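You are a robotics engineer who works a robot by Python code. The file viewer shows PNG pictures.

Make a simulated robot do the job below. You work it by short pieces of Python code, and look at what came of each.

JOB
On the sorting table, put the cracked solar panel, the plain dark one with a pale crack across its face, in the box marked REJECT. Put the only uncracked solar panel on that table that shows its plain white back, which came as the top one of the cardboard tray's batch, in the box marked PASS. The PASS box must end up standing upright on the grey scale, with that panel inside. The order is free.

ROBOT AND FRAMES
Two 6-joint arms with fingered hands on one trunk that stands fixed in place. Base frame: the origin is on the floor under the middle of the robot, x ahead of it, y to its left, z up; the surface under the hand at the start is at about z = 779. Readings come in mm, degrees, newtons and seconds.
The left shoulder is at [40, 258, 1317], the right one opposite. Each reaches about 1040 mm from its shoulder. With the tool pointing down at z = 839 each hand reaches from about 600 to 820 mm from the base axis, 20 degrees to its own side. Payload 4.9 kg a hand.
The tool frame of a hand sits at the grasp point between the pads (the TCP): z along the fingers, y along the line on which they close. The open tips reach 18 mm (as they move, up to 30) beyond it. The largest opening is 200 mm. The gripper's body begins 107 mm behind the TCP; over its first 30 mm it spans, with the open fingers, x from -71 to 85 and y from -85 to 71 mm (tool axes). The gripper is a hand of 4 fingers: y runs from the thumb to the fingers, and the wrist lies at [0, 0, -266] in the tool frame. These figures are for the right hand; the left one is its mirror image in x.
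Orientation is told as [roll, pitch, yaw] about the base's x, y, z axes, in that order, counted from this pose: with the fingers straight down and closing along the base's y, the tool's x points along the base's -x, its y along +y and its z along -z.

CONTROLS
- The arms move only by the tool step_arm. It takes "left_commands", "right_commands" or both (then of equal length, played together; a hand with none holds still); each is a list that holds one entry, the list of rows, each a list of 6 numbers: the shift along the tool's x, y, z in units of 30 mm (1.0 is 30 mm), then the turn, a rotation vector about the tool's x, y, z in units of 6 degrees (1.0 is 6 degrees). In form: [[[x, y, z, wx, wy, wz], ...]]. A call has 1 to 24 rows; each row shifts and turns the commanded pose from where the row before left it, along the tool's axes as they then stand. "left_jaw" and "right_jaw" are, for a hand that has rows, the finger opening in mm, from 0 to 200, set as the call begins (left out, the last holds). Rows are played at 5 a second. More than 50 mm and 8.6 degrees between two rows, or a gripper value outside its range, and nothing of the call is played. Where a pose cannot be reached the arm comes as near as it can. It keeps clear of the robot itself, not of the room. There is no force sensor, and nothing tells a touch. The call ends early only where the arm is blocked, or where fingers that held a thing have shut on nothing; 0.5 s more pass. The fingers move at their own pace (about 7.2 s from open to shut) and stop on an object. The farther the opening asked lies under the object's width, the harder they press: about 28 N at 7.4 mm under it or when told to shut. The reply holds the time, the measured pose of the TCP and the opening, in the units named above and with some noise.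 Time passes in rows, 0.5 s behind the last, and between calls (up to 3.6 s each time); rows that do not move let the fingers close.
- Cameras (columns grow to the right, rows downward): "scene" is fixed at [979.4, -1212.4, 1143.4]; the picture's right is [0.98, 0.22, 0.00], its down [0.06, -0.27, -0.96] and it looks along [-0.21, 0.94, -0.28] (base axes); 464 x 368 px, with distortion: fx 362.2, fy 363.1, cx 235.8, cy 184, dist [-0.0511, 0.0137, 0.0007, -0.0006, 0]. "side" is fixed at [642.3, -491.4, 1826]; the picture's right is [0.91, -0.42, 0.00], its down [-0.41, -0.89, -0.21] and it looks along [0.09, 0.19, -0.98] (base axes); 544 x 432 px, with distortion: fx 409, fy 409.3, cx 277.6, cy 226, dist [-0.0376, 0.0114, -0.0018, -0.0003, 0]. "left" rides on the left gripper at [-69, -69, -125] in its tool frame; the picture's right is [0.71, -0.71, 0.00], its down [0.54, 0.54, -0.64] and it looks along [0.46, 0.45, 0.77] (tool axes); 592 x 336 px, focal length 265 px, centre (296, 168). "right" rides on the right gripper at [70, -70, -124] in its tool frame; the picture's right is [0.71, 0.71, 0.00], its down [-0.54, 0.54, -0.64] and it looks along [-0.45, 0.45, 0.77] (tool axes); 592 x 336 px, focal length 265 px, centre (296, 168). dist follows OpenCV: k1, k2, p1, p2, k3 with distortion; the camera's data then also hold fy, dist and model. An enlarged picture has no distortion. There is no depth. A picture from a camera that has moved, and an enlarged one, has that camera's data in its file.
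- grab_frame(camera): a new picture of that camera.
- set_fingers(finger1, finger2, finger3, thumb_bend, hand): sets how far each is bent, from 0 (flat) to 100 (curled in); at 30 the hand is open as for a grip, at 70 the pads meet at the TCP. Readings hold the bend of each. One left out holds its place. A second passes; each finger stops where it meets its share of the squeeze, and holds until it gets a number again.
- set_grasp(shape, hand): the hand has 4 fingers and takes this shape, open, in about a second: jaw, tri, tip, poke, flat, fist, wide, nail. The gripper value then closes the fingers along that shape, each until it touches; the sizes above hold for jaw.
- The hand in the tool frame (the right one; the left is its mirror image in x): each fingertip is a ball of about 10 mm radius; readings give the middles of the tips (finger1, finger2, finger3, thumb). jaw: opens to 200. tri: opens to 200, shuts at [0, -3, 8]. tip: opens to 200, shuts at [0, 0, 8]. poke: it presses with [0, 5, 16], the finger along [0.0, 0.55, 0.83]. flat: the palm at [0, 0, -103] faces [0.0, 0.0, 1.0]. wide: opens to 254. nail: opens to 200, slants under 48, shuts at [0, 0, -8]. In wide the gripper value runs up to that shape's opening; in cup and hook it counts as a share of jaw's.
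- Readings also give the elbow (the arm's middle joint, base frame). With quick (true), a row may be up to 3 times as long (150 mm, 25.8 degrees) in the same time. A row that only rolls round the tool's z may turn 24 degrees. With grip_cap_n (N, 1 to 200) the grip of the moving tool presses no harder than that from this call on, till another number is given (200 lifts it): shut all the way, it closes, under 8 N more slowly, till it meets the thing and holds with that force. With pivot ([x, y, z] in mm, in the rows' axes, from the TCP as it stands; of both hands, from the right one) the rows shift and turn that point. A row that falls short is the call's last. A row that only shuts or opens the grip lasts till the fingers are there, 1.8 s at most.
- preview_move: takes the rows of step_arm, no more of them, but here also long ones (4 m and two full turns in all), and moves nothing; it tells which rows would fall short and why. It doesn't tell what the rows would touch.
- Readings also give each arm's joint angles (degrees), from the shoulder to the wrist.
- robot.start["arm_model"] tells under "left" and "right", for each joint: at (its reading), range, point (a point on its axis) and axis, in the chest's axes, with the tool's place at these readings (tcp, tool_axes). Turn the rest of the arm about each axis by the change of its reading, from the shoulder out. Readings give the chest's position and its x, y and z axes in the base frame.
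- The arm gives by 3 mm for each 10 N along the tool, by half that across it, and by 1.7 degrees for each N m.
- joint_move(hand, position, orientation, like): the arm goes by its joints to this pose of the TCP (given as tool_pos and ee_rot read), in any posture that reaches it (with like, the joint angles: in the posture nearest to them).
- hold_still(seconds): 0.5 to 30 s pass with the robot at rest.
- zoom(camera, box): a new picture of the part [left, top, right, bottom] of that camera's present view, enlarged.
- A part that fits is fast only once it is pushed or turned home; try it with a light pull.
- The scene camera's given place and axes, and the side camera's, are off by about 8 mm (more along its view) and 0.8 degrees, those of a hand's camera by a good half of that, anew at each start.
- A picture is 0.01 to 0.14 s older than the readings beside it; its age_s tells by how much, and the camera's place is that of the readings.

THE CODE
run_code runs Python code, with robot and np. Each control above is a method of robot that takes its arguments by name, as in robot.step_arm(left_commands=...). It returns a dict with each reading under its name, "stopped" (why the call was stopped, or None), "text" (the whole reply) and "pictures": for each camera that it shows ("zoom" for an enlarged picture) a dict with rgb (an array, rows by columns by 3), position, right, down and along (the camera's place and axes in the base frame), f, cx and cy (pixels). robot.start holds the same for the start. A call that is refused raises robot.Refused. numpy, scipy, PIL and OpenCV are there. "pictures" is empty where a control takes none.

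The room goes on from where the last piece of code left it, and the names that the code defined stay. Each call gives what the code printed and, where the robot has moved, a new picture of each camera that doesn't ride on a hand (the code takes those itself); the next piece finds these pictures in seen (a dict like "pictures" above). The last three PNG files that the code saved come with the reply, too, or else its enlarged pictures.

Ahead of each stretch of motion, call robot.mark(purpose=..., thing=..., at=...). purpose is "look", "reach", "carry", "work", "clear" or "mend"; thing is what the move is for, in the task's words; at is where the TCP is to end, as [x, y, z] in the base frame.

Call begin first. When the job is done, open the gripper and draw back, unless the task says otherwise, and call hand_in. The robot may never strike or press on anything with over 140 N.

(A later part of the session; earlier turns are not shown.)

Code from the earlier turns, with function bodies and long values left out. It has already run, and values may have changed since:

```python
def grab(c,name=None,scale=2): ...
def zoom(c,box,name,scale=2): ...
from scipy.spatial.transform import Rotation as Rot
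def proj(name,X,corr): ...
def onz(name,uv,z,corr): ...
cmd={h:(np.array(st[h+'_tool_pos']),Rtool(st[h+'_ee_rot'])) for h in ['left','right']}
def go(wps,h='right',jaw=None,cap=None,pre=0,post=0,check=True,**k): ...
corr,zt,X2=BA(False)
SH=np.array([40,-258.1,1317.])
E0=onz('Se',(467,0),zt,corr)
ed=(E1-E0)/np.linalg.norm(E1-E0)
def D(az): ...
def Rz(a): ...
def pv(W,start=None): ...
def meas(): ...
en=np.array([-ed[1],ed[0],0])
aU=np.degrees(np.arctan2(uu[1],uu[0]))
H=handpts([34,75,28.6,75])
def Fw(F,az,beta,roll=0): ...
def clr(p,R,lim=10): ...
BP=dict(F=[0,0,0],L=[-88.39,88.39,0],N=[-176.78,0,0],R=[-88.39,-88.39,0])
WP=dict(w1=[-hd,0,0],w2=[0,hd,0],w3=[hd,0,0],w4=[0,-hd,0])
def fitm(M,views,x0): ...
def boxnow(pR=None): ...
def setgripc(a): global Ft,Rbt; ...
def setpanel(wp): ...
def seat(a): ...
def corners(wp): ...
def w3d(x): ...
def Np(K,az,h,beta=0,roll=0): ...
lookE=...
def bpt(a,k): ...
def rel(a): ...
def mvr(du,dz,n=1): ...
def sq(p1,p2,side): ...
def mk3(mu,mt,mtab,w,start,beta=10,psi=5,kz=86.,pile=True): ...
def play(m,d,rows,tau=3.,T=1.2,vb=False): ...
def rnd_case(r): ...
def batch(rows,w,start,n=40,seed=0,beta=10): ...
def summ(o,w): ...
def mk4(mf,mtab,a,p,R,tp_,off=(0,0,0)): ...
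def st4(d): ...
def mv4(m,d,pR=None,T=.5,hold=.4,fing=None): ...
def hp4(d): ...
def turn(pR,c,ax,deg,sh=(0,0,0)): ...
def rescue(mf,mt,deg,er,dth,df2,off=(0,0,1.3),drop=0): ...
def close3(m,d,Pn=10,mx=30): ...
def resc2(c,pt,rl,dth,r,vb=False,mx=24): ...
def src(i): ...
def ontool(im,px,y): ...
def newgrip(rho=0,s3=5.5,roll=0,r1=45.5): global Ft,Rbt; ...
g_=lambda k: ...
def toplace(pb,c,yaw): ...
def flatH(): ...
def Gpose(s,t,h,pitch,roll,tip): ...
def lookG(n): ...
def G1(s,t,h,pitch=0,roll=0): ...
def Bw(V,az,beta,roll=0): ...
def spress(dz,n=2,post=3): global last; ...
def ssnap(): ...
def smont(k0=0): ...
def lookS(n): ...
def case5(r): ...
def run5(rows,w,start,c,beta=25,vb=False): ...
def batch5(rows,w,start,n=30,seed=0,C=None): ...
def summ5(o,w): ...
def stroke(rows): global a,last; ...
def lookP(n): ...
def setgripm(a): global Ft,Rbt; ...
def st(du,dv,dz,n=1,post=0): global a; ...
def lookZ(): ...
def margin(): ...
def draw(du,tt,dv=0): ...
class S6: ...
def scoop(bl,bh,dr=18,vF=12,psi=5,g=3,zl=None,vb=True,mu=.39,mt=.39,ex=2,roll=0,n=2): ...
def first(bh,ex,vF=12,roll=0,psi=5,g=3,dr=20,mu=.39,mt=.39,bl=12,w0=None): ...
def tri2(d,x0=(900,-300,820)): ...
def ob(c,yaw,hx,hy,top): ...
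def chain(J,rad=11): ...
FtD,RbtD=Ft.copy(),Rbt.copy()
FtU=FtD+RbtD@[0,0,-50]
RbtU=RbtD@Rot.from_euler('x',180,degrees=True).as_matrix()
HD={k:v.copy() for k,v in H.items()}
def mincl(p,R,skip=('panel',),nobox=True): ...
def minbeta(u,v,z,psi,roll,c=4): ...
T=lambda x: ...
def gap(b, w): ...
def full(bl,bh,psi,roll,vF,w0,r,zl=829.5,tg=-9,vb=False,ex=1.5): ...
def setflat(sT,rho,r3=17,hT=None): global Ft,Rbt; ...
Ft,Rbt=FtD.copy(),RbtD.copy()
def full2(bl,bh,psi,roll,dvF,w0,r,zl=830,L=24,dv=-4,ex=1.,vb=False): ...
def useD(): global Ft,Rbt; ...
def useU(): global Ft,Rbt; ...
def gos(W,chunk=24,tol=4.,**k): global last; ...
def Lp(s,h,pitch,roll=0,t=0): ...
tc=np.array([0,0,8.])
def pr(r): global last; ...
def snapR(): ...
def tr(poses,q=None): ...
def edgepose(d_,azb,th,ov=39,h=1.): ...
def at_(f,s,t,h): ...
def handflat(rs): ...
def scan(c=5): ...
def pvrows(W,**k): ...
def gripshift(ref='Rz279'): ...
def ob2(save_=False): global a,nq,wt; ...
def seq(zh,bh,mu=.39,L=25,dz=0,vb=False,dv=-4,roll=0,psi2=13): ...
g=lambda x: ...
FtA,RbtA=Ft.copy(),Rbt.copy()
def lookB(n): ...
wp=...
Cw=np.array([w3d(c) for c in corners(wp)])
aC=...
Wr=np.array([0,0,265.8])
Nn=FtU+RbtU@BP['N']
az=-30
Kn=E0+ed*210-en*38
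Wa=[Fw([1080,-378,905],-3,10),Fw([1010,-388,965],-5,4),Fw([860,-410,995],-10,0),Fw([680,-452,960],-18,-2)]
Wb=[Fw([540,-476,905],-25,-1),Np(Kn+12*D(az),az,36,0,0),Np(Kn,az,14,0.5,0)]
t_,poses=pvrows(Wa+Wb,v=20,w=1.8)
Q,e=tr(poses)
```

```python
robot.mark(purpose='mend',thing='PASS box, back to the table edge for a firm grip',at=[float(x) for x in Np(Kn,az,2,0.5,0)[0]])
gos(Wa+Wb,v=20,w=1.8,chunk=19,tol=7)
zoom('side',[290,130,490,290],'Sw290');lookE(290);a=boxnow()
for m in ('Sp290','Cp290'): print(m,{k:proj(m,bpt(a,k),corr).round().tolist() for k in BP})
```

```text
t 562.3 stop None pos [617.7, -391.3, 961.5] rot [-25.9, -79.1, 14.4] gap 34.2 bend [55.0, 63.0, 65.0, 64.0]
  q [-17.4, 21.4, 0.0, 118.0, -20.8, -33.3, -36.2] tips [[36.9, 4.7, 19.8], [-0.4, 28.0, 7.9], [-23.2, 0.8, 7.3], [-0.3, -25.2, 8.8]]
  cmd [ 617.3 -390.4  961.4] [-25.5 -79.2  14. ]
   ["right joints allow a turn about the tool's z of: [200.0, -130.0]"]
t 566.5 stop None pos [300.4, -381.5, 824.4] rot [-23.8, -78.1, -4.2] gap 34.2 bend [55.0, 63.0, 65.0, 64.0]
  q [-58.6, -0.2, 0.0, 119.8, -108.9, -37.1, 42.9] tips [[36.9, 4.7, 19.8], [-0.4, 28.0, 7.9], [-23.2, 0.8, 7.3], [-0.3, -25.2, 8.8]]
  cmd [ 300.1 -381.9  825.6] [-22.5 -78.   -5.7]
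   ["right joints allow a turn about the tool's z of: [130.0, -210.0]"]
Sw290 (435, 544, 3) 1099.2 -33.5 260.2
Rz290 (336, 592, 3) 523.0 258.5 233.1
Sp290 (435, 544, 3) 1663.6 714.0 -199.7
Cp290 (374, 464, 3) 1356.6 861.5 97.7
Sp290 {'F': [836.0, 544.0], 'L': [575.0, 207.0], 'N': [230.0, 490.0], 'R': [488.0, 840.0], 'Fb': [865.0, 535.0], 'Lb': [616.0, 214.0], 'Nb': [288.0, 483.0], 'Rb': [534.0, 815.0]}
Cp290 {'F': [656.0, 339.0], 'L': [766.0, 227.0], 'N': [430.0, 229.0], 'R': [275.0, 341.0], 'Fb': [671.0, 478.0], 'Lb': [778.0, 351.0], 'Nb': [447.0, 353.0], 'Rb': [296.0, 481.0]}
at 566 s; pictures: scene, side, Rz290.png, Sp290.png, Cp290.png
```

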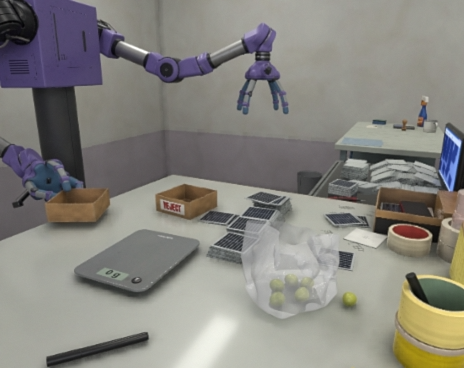

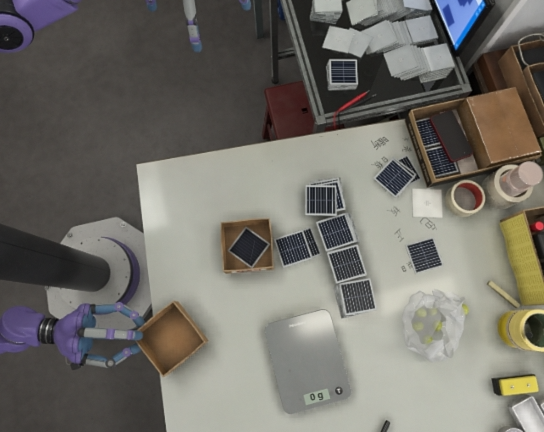

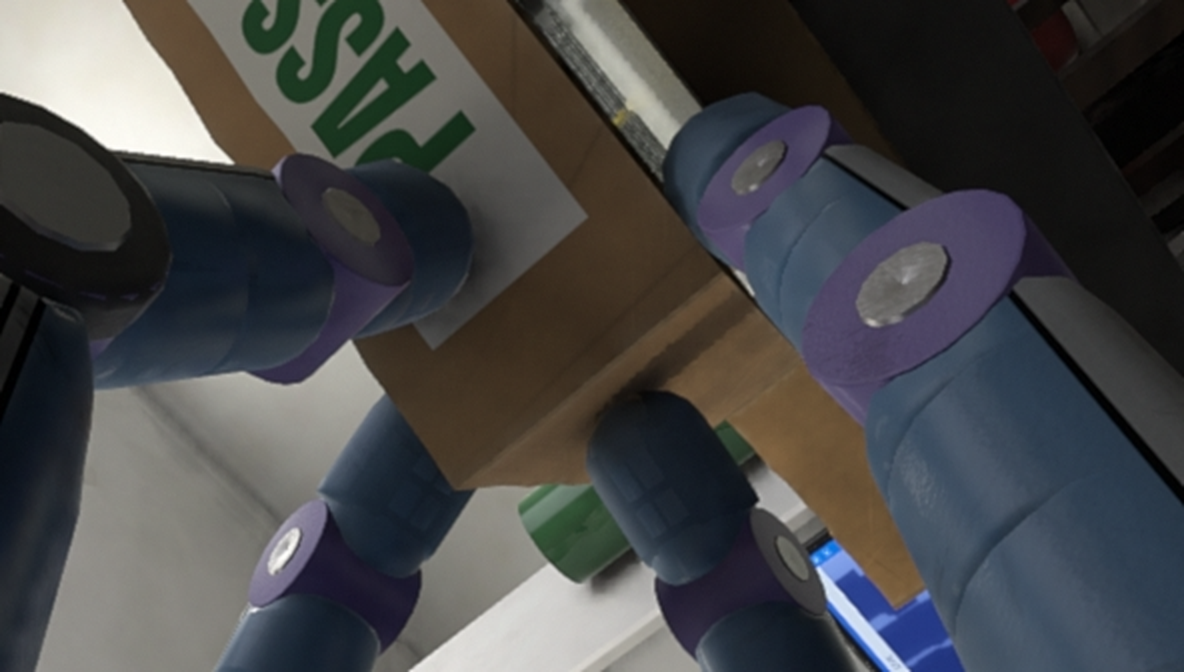

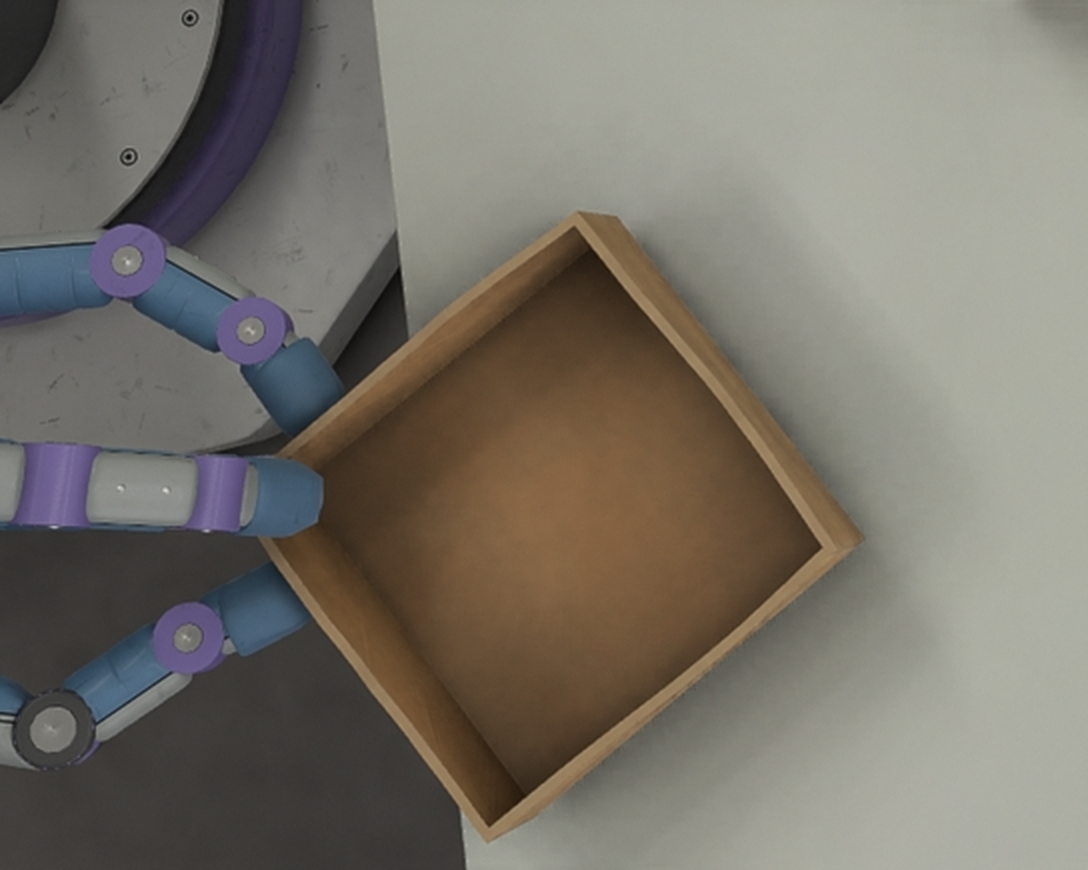

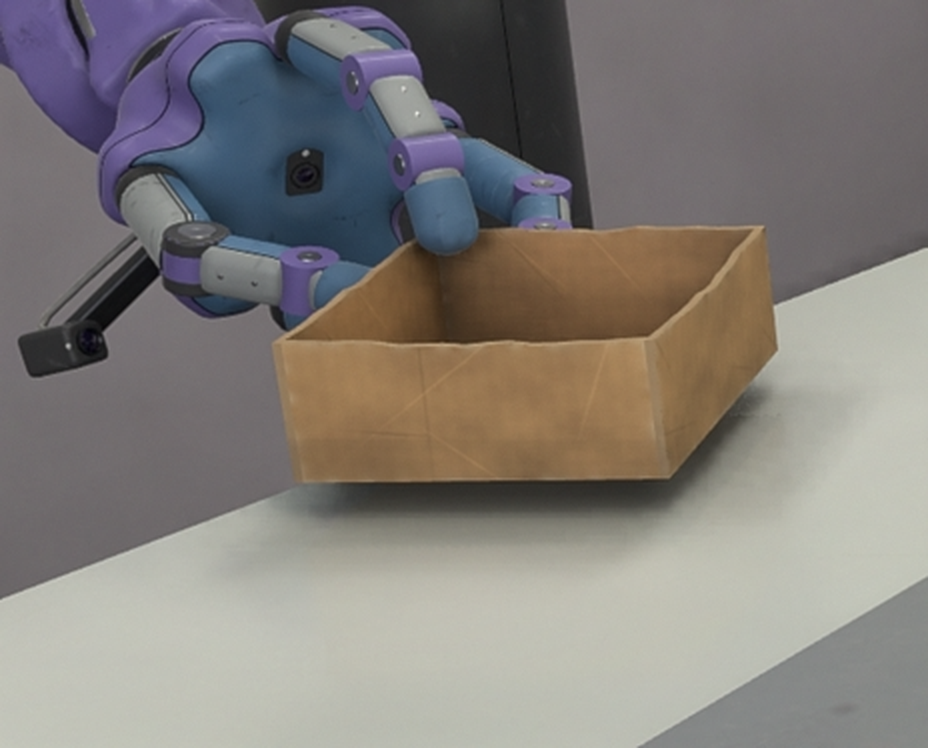

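```python
zoom('side',[295,145,465,281],'Sw291');zoom('scene',[315,200,395,264],'Cw291');zoom('scene',[195,180,305,268],'Cw292')
```

```text
Sw291 (435, 544, 3) 1295.8 -55.3 258.3
Cw291 (374, 464, 3) 2056.0 -451.1 -87.8
Cw292 (374, 464, 3) 1522.3 171.6 18.4
at 566 s; pictures: Sw291.png, Cw291.png, Cw292.png
```

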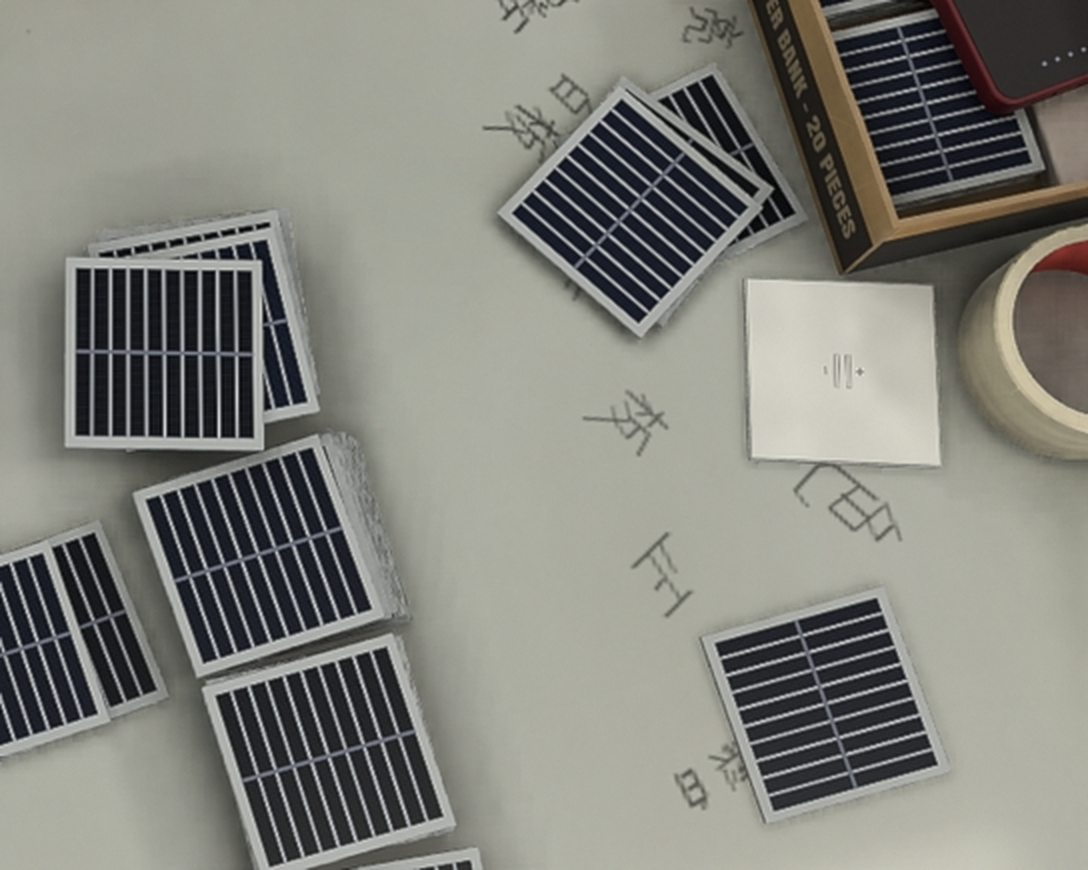

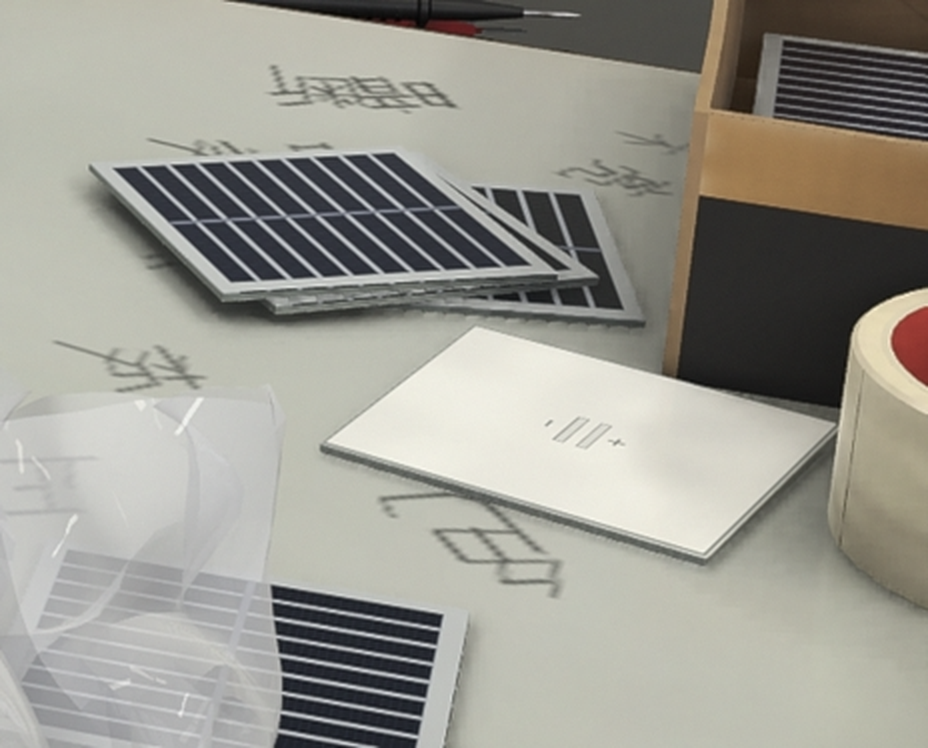

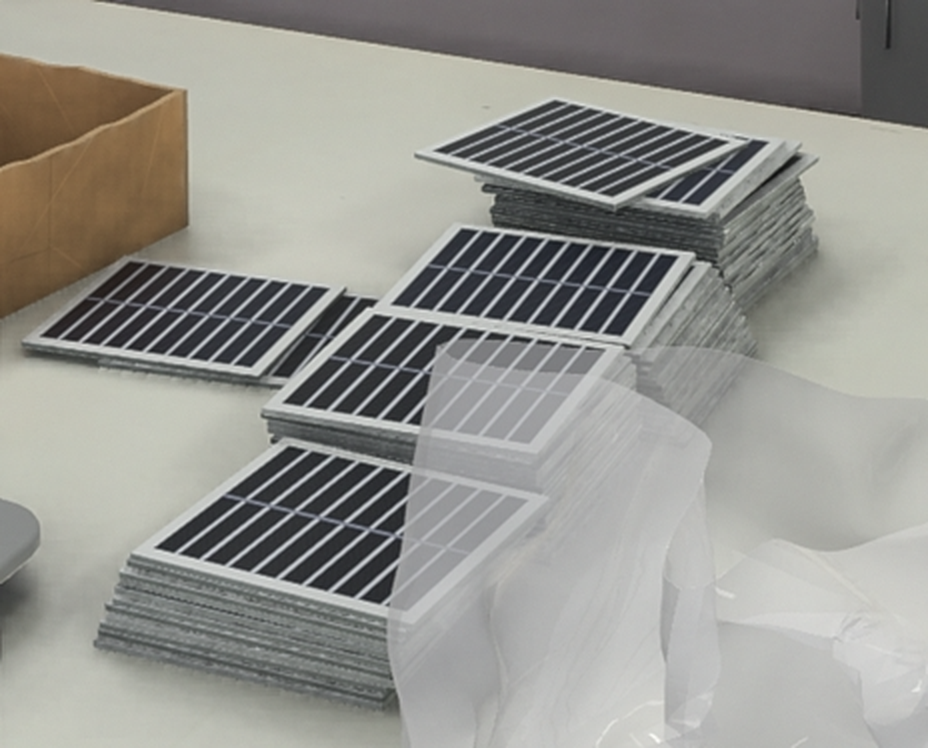

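```python
M={}
for k,(px,z) in dict(white=([(746,278),(935,284),(941,465),(749,458)],780.6),qtop=([(498,212),(620,86),(762,208),(641,336)],787),qlow=([(716,64),(807,217)],780.6),qmid=([(663,326),(625,77),(774,188)],783),p5=([(700,636),(884,585),(950,770),(766,822)],780.6),s1b=([(289,211),(317,405)],780),s2b=([(356,436),(411,619)],780),s3b=([(407,645),(453,820)],780),tray=([(845,273),(750,10)],778.4)).items():
    M[k]=np.array([onz('Sw291',np.array(x,float),z,corr)[:2] for x in px]);print(k,M[k].round(1).tolist())
print([onz('Cw291',np.array(x,float),780.6,corr)[:2].round(1).tolist() for x in ((477,325),(838,424),(706,556),(321,445))])
for s_,c_ in (((498,212),(90,165)),((641,336),(222,293)),((620,86),(400,148)),((762,208),(557,272)),((663,326),(274,307)),((807,217),(644,319)),((746,278),(477,325)),((941,465),(706,556)),((749,458),(321,445)),((845,273),(668,378))): print(tri2({'Sw291':np.array(s_),'Cw291':np.array(c_)}))
print([onz('Cw292',np.array(x,float),778.4,corr)[:2].round(1).tolist() for x in ((818,250),(755,352))])
```

```text
white [[1101.8, -332.5], [1172.8, -368.6], [1135.6, -438.2], [1064.7, -401.8]]
qtop [[1018.2, -263.3], [1092.0, -235.2], [1120.2, -309.1], [1046.9, -337.1]]
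qlow [[1137.1, -242.3], [1138.5, -319.6]]
qmid [[1058.9, -336.6], [1097.7, -231.5], [1131.0, -302.7]]
p5 [[1009.9, -459.3], [1088.8, -472.6], [1075.0, -550.6], [997.2, -537.6]]
s1b [[940.3, -223.6], [912.2, -305.0]]
s2b [[920.9, -323.9], [905.9, -402.8]]
s3b [[899.4, -411.7], [883.1, -483.4]]
tray [[1141.8, -348.0], [1163.6, -226.1]]
[[1102.5, -332.4], [1171.8, -369.0], [1136.0, -439.4], [1065.2, -404.2]]
(array([1018.9, -262.8,  784.5]), 0.5)
(array([1047.3, -336.8,  784.8]), 0.7)
(array([1092.7, -234.7,  784.8]), 0.5)
(array([1121.3, -308.8,  785.3]), 0.7)
(array([1058.8, -336.5,  782.4]), 0.7)
(array([1139.1, -319.5,  780.2]), 0.9)
(array([1102.4, -332.4,  780.5]), 1.0)
(array([1136.2, -438.2,  780. ]), 0.6)
(array([1065.4, -401.7,  779.4]), 0.4)
(array([1141. , -348.1,  778.8]), 1.3)
[[932.4, -229.8], [920.0, -325.5]]
at 566 s; pictures: none, as the robot has not moved
```

```python
a,e=fitm(BP,{'Sp290':dict(F=(837,547),L=(578,210),R=(489,842),Fb=(864,538),Lb=(617,217)),'Cp290':dict(F=(648,339),L=(765,226),R=(275,342),Fb=(669,477),Rb=(295,481),Lb=(777,349))},boxnow());print(a,e,{k:bpt(a,k)[2].round(1) for k in ('Nb','Fb','Lb','Rb')},(E0-bpt(a,'Nb'))@en)
setgripc(a);W=[Np(Kn,az,1.0,0.3,0)];print(pv(W))
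gos(W,v=6,w=1,tol=7)
pr(robot.set_fingers(finger3=60,finger2=61,thumb_bend=61,hand='right'))
lookE(293)
```

```text
[-649.6 -254.7  840.6  -18.5    0.4    0.1] 4.8 {'Nb': np.float64(791.8), 'Fb': np.float64(790.6), 'Lb': np.float64(791.4), 'Rb': np.float64(791.0)} 37.434168620251285
Ft [-47.8  -5.3 167.5]
every row is in reach
t 567.7 stop None pos [299.5, -381.7, 811.8] rot [-23.8, -78.1, -4.2] gap 34.2 bend [55.0, 63.0, 65.0, 64.0]
  q [-57.5, -0.1, 0.0, 117.4, -110.4, -37.9, 45.3] tips [[36.9, 4.7, 19.8], [-0.4, 28.0, 7.9], [-23.2, 0.8, 7.3], [-0.3, -25.2, 8.8]]
  cmd [ 299.5 -381.8  813.3] [-23.2 -78.   -4.9]
   ["right joints allow a turn about the tool's z of: [120.0, -210.0]"]
568.6 [55.0, 62.0, 61.0, 62.0] [[38.5, 5.1, 19.8], [-0.4, 30.9, 7.2], [-34.1, 1.1, 7.1], [0.3, -32.3, 8.6]]
Rz293 (336, 592, 3) 523.0 258.5 233.1
Sp293 (435, 544, 3) 1663.6 714.0 -199.7
Cp293 (374, 464, 3) 1356.6 861.5 97.7
at 569 s; pictures: scene, side, Rz293.png, Sp293.png, Cp293.png
```

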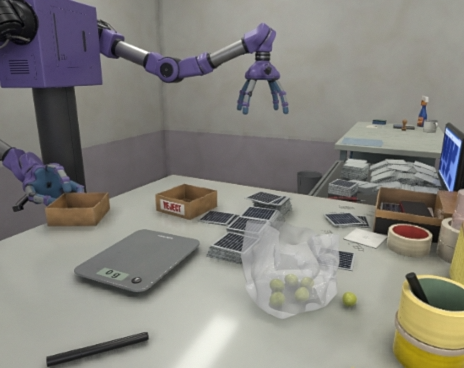

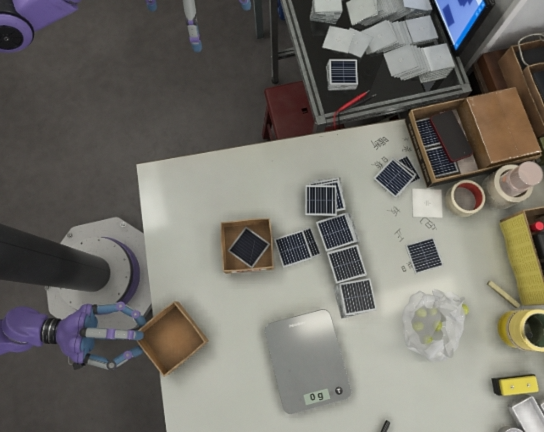

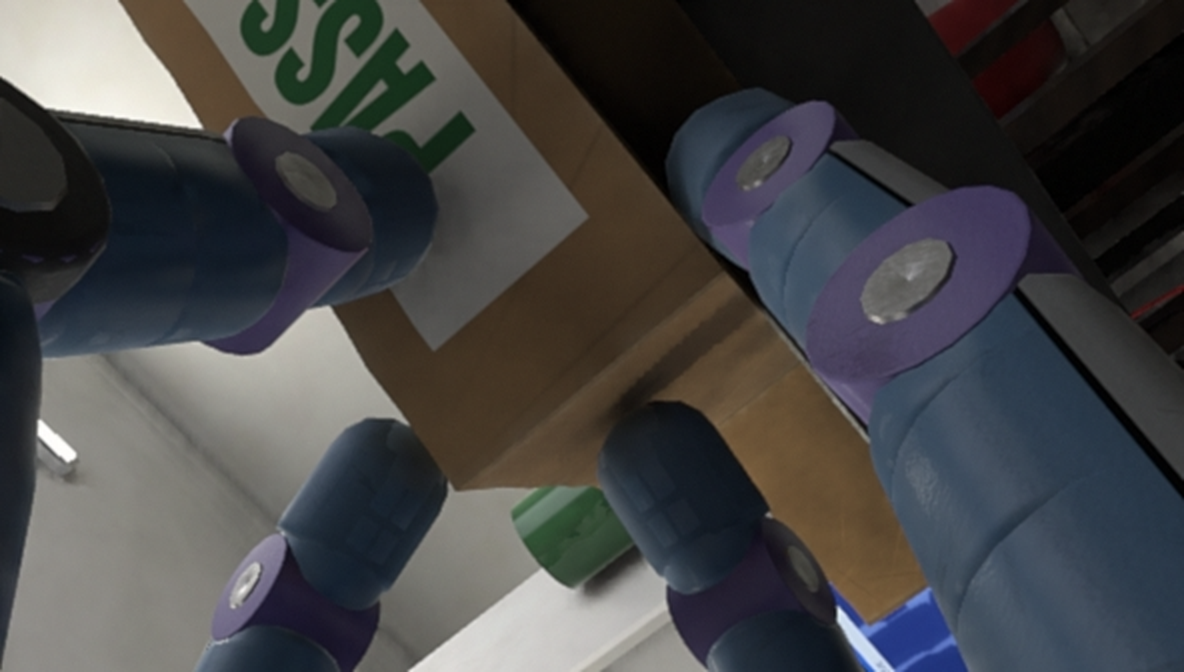

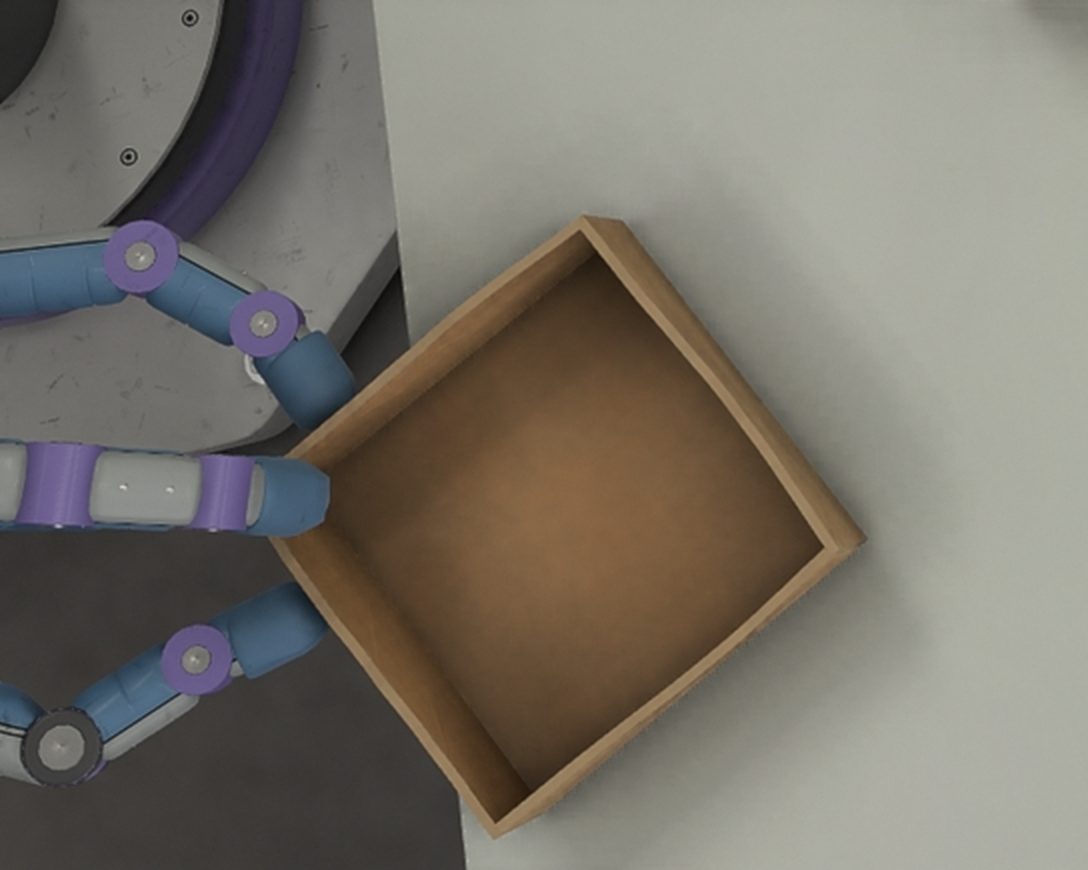

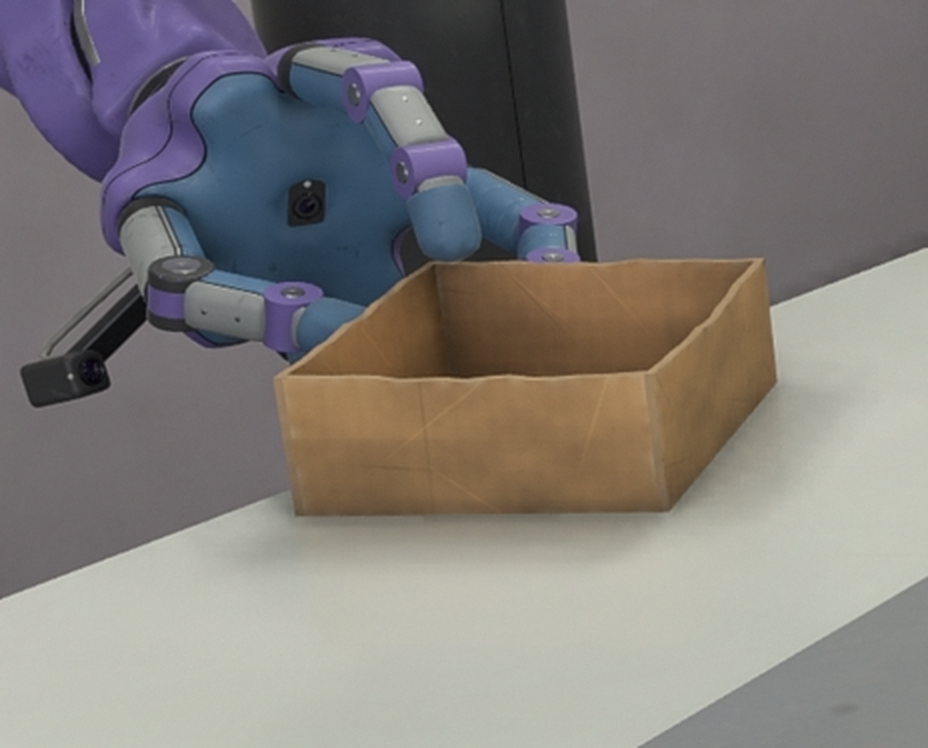

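```python
a,e=fitm(BP,{'Sp293':dict(F=(840,548),L=(583,214),R=(496,839),Fb=(867,539),Lb=(622,221)),'Cp293':dict(F=(649,372),L=(765,258),R=(276,377),N=(433,260),Fb=(669,511),Rb=(297,515),Lb=(777,383))},boxnow());print(a,e);seat(a);rel(a)
Kc=bpt(a,'Nb');print(Kc,(E0-Kc)@en);Kc[2]=778.4;az=a[3]+aU
pm,Rm=meas();p,R=cmd['right'];off=(pm+Rm@tc)-(p+R@tc);print('off',off@Rz(az),(pm+Rm@tc-Kc)@Rz(az),az)
q=Gpose(13.5,0,36.5,3.6,0,tc);W=[(q[0]-off,q[1])];print(pv(W))
robot.mark(purpose='mend',thing='PASS box, seat its corner between all four fingers',at=[float(x) for x in W[-1][0]])
t_=pr(robot.set_fingers(finger1=54.5,finger2=60.3,thumb_bend=60.3,hand='right'))
for i in range(3):
    if t_[0,2]<11.5 and t_[0,0]>45.5: break
    t_=pr(robot.hold_still(seconds=.5))
go(W,v=5,w=2.5);print((meas()[0]+meas()[1]@tc-Kc)@Rz(az));seat(a);rel(a);lookE(294)
```

```text
[-651.2 -255.   828.3  -18.5    0.    -0.1] 3.7
[array([ 16. ,  -0.1, -58.4]), array([  9.7,  28.7, -20.1]), array([17.2,  2. , 15.4]), array([ 13.8, -34.3, -15.8])] side gaps [np.float64(3.418457152440771), np.float64(4.4790540120685485)]
N,Nb in tool [array([-15.7,   1.1,  -6.9]), array([33.2,  5.2,  2.5])] yaw,-rho,roll [ -2.6 -10.7   5.2]
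[ 297.2 -377.7  778.5] 38.757197047897556
off [-0.1  0.2 -1.4] [11.8 -2.  32. ] -30.100712947931274
every row is in reach
569.9 [49.0, 60.0, 60.0, 61.0] [[59.0, -0.3, 17.5], [0.0, 34.1, 7.3], [-34.5, 0.3, 8.0], [-0.2, -34.7, 8.5]]
570.4 [47.0, 60.0, 60.0, 61.0] [[64.5, 0.3, 14.6], [0.0, 34.1, 7.3], [-34.5, 0.3, 8.0], [-0.2, -34.7, 8.5]]
570.9 [51.0, 60.0, 60.0, 60.0] [[57.1, 0.0, 12.0], [0.0, 34.1, 7.3], [-34.5, 0.3, 8.0], [-0.2, -34.7, 8.5]]
571.4 [54.0, 60.0, 60.0, 60.0] [[50.1, -0.2, 8.1], [0.0, 34.1, 7.3], [-34.5, 0.3, 8.0], [-0.2, -34.7, 8.5]]
t 573.1 stop None pos [302.9, -380.4, 814.5] rot [-0.4, -86.8, -29.8] gap 45.9 bend [54.0, 60.0, 60.0, 60.0]
  q [-54.2, -2.4, 0.0, 111.4, -120.8, -46.8, 63.0] tips [[50.1, -0.2, 8.1], [0.0, 34.1, 7.3], [-34.5, 0.3, 8.0], [-0.2, -34.7, 8.5]]
  cmd [ 302.  -380.7  816.8] [  0.  -86.4 -30.1]
   ["right joints allow a turn about the tool's z of: [110.0, -230.0]"]
[14.3  0.5 35.7]
[array([ 11.6,   0.3, -64.4]), array([ 13.6,  34.5, -14.3]), array([16.2,  0.7, 20.1]), array([ 14.7, -34.3, -14.3])] side gaps [np.float64(4.765768013077134), np.float64(3.82963640514253)]
N,Nb in tool [array([-13.6,  -0.4,  -7. ]), array([36.3, -0.5, -4.3])] yaw,-rho,roll [ 0.1 -3.2 -0.1]
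Rz294 (336, 592, 3) 523.0 258.5 233.1
Sp294 (435, 544, 3) 1663.6 714.0 -199.7
Cp294 (374, 464, 3) 1356.6 861.5 97.7
at 573 s; pictures: scene, side, Rz294.png, Sp294.png, Cp294.png
```

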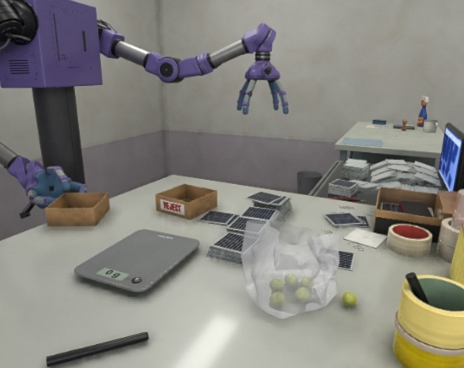

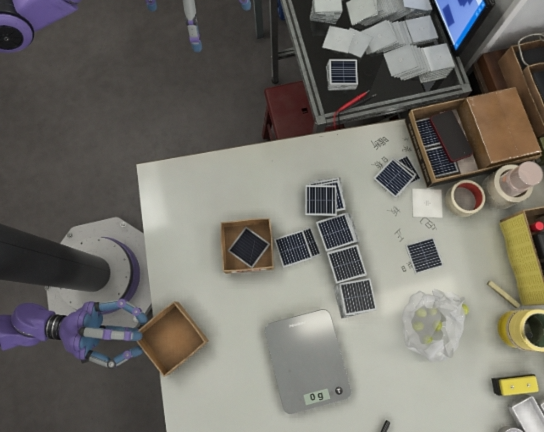

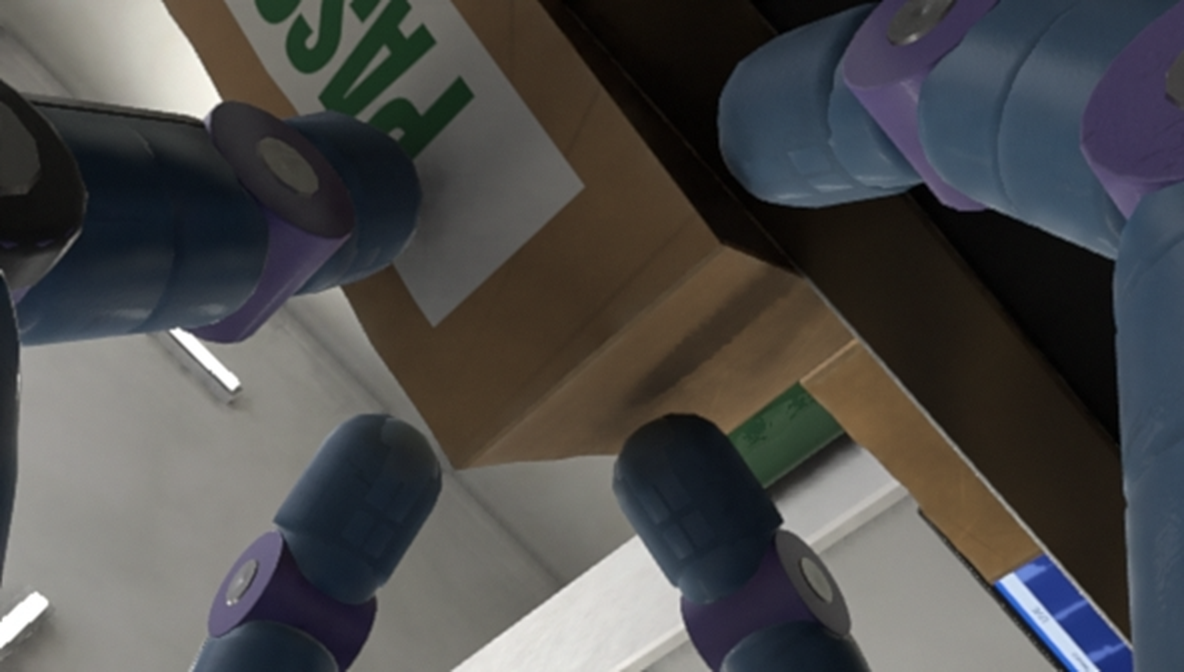

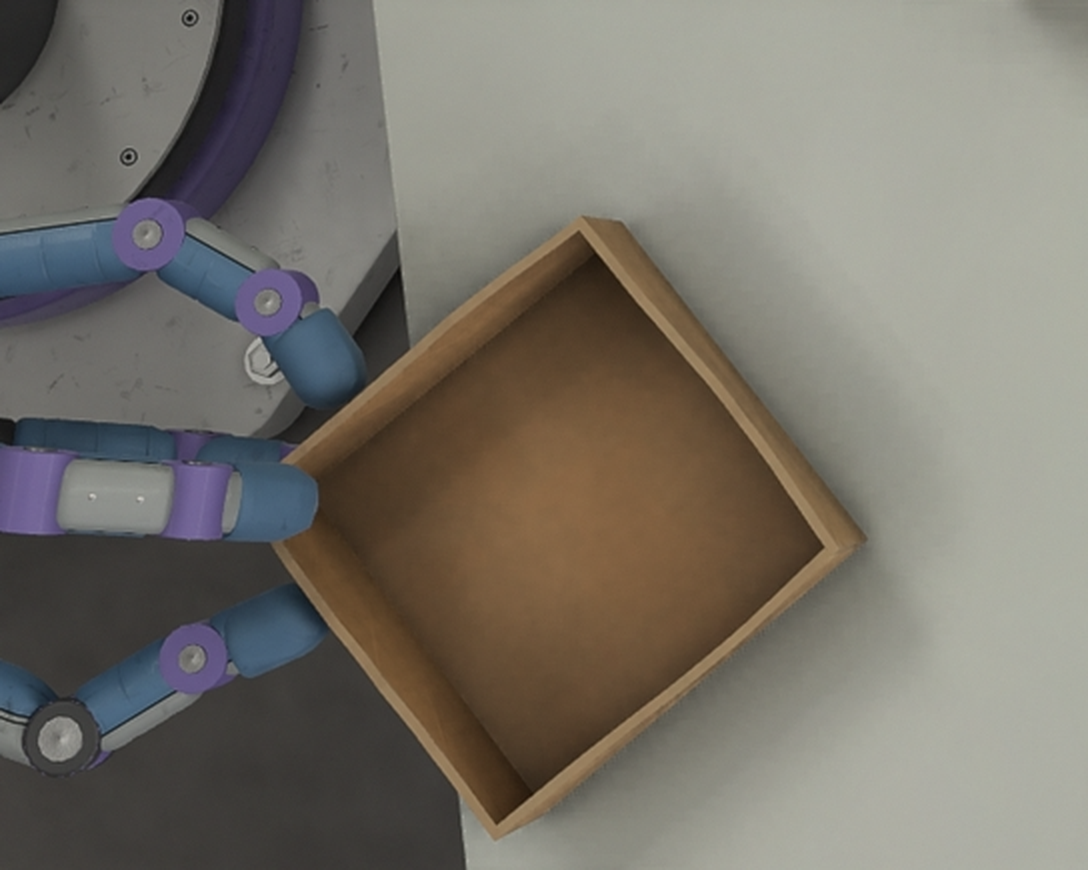

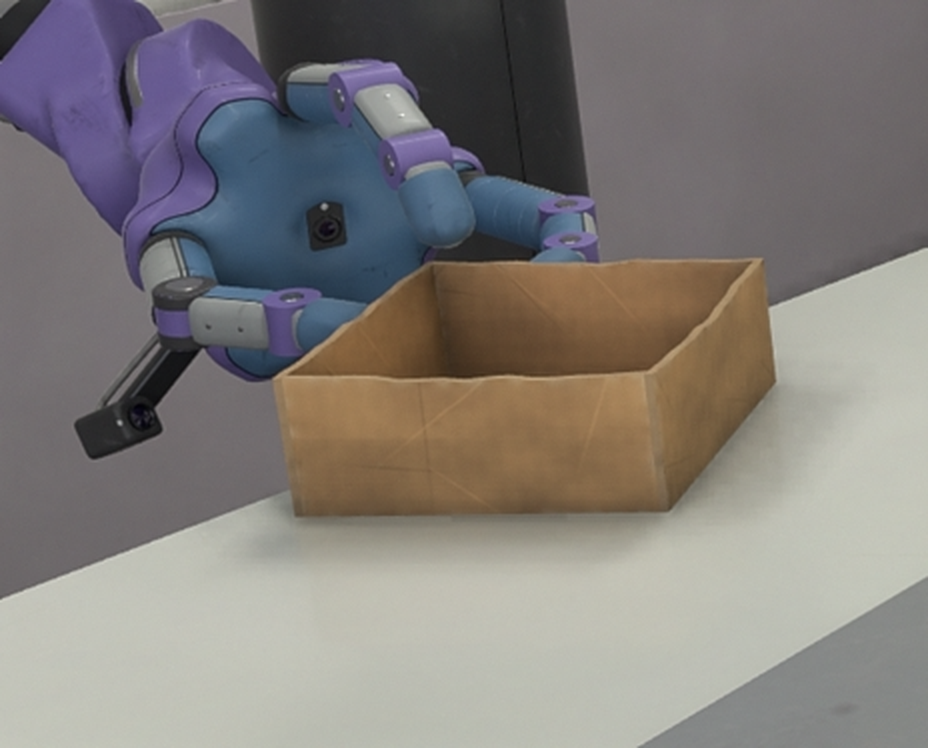

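```python
t_=pr(robot.set_fingers(finger3=67.5,finger1=55.3,finger2=61.3,thumb_bend=61.3,hand='right'))
for i in range(3):
    if t_[2,0]>-19: break
    t_=pr(robot.hold_still(seconds=.5))
seat(a)
pr(robot.set_fingers(finger3=73,finger1=59,finger2=65.3,thumb_bend=65.3,hand='right'))
for i in range(2): pr(robot.hold_still(seconds=.6))
lookE(295)
```

```text
574.4 [55.0, 61.0, 67.0, 61.0] [[46.8, 0.1, 7.5], [0.3, 33.2, 8.4], [-17.0, 0.1, 8.1], [0.1, -32.4, 7.8]]
[array([ 10.9,   0.3, -60.9]), array([ 14.3,  33.4, -14.5]), array([15. ,  0.2,  2.8]), array([ 13.8, -32.2, -14.3])] side gaps [np.float64(3.4732824263395248), np.float64(3.018567923251169)]
575.6 [57.0, 60.0, 65.0, 65.0] [[41.1, -0.6, 10.4], [-1.0, 31.1, 13.0], [-16.2, 2.4, 12.3], [0.0, -18.4, 5.2]]
576.2 [57.0, 62.0, 66.0, 66.0] [[41.3, 1.6, 10.2], [-1.3, 27.3, 12.4], [-17.6, -0.9, 12.0], [0.3, -24.7, 11.2]]
576.8 [57.0, 62.0, 66.0, 65.0] [[42.0, 0.5, 9.8], [0.2, 25.9, 11.6], [-15.9, -0.7, 11.5], [0.1, -24.7, 8.7]]
Rz295 (336, 592, 3) 523.0 258.5 233.1
Sp295 (435, 544, 3) 1663.6 714.0 -199.7
Cp295 (374, 464, 3) 1356.6 861.5 97.7
at 577 s; pictures: scene, side, Rz295.png, Sp295.png, Cp295.png
```

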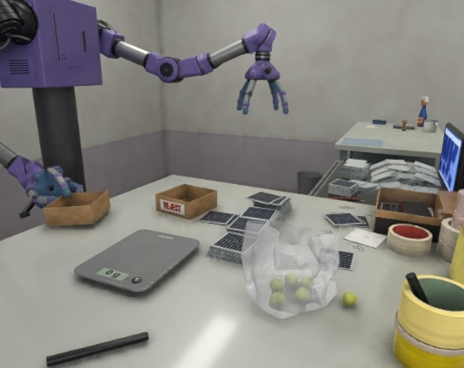

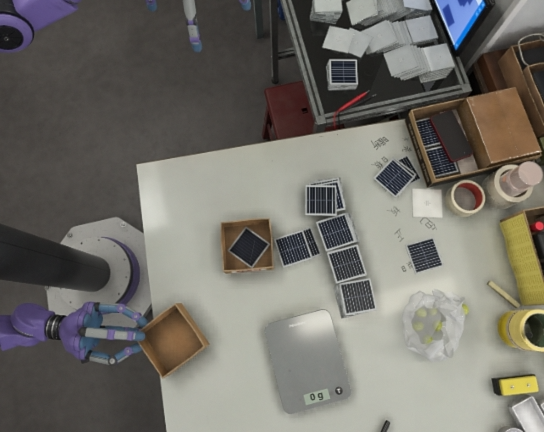

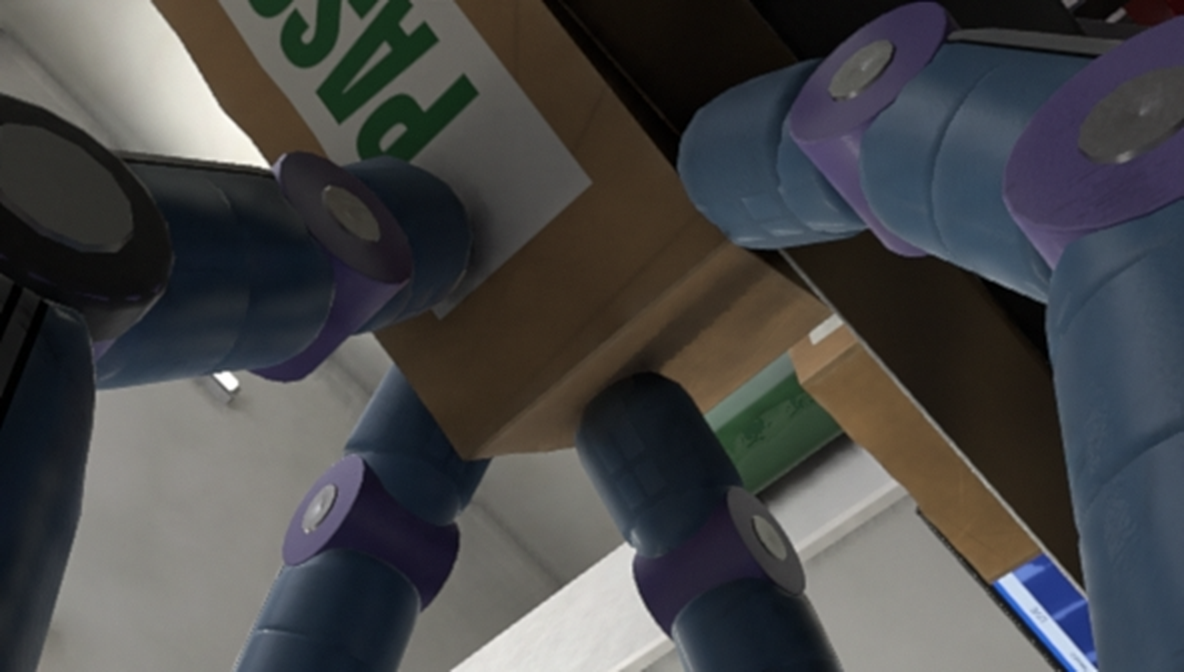

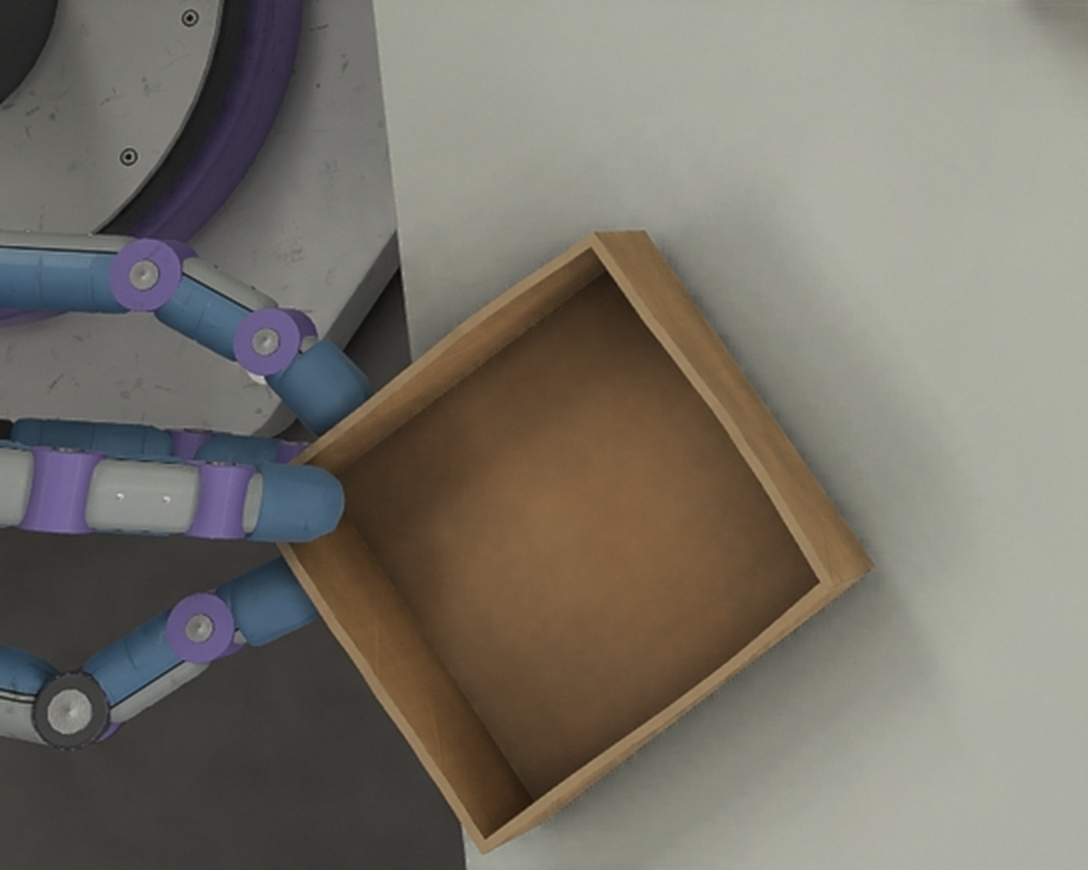

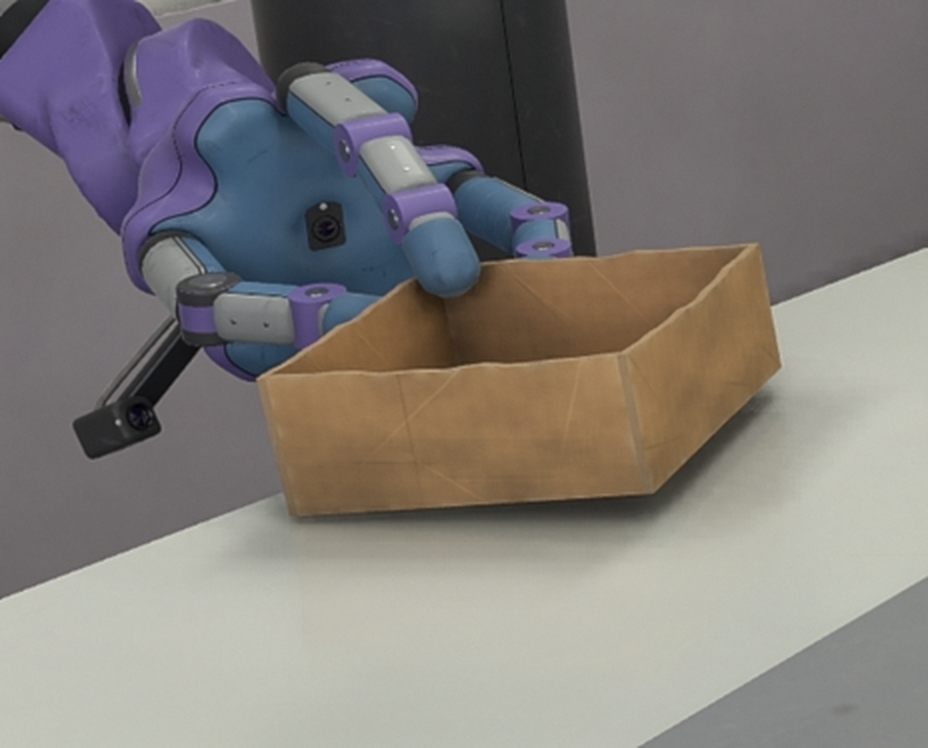

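```python
a,e=fitm(BP,{'Sp295':dict(F=(834,583),L=(593,231),R=(484,855),Fb=(875,567),Lb=(644,231)),'Cp295':dict(F=(621,353),L=(758,243),R=(257,376),Fb=(653,493),Rb=(291,516),Lb=(781,369))},a);print(a,e);seat(a);rel(a)
H.update({'f1':HD['f3']*[-1,1,1,1],'f3':HD['f1']*[-1,1,1,1],'f2':chain([(0,57,-107),(0,62,-46),(0,43,-9),(0,26,11.6)]),'f4':chain([(0,-57,-107),(0,-66,-45),(0,-42,-11),(0,-24.7,9)])})
setgripc(a);p,R=cmd['right']
W=[(p+[2,-5,18],R),(p+[4,-10,36],R)];print(pv(W),[clr(*x,8) for x in W])
robot.mark(purpose='mend',thing='PASS box, lift it by the firm grip',at=[float(x) for x in W[-1][0]])
gos(W,v=9,w=1,tol=9);print(gripshift('Rz295'));lookE(296)
```

```text
[-652.8 -264.1  838.5  -21.4   -3.7    2.5] 3.9
[array([  7.8,  -1. , -55.9]), array([ 13.3,  26.4, -15.7]), array([16.5,  0.7,  1.4]), array([ 13. , -24.2, -13.1])] side gaps [np.float64(-0.7300790590252646), np.float64(-2.092313905176077)]
N,Nb in tool [array([-12.5,  -0.5,  -4.7]), array([37. ,  1.6,  1.4])] yaw,-rho,roll [-2.9 -6.8  2.8]
Ft [-32.5  -8.9 170.9]
every row is in reach [{}, {}]
t 578.5 stop None pos [305.7, -390.4, 851.7] rot [-0.2, -86.6, -29.7] gap 29.6 bend [57.0, 61.0, 64.0, 65.0]
  q [-57.3, -0.1, 0.0, 118.5, -114.7, -44.4, 56.4] tips [[41.1, -0.4, 9.0], [0.1, 27.7, 13.9], [-17.9, 1.0, 12.6], [-0.3, -18.8, 7.3]]
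  cmd [ 306.  -390.7  852.8] [  0.  -86.4 -30.1]
   ["right joints allow a turn about the tool's z of: [110.0, -230.0]"]
(-4, 7, 0.83)
Rz296 (336, 592, 3) 523.0 258.5 233.1
Sp296 (435, 544, 3) 1663.6 714.0 -199.7
Cp296 (374, 464, 3) 1356.6 861.5 97.7
at 579 s; pictures: scene, side, Rz296.png, Sp296.png, Cp296.png
```

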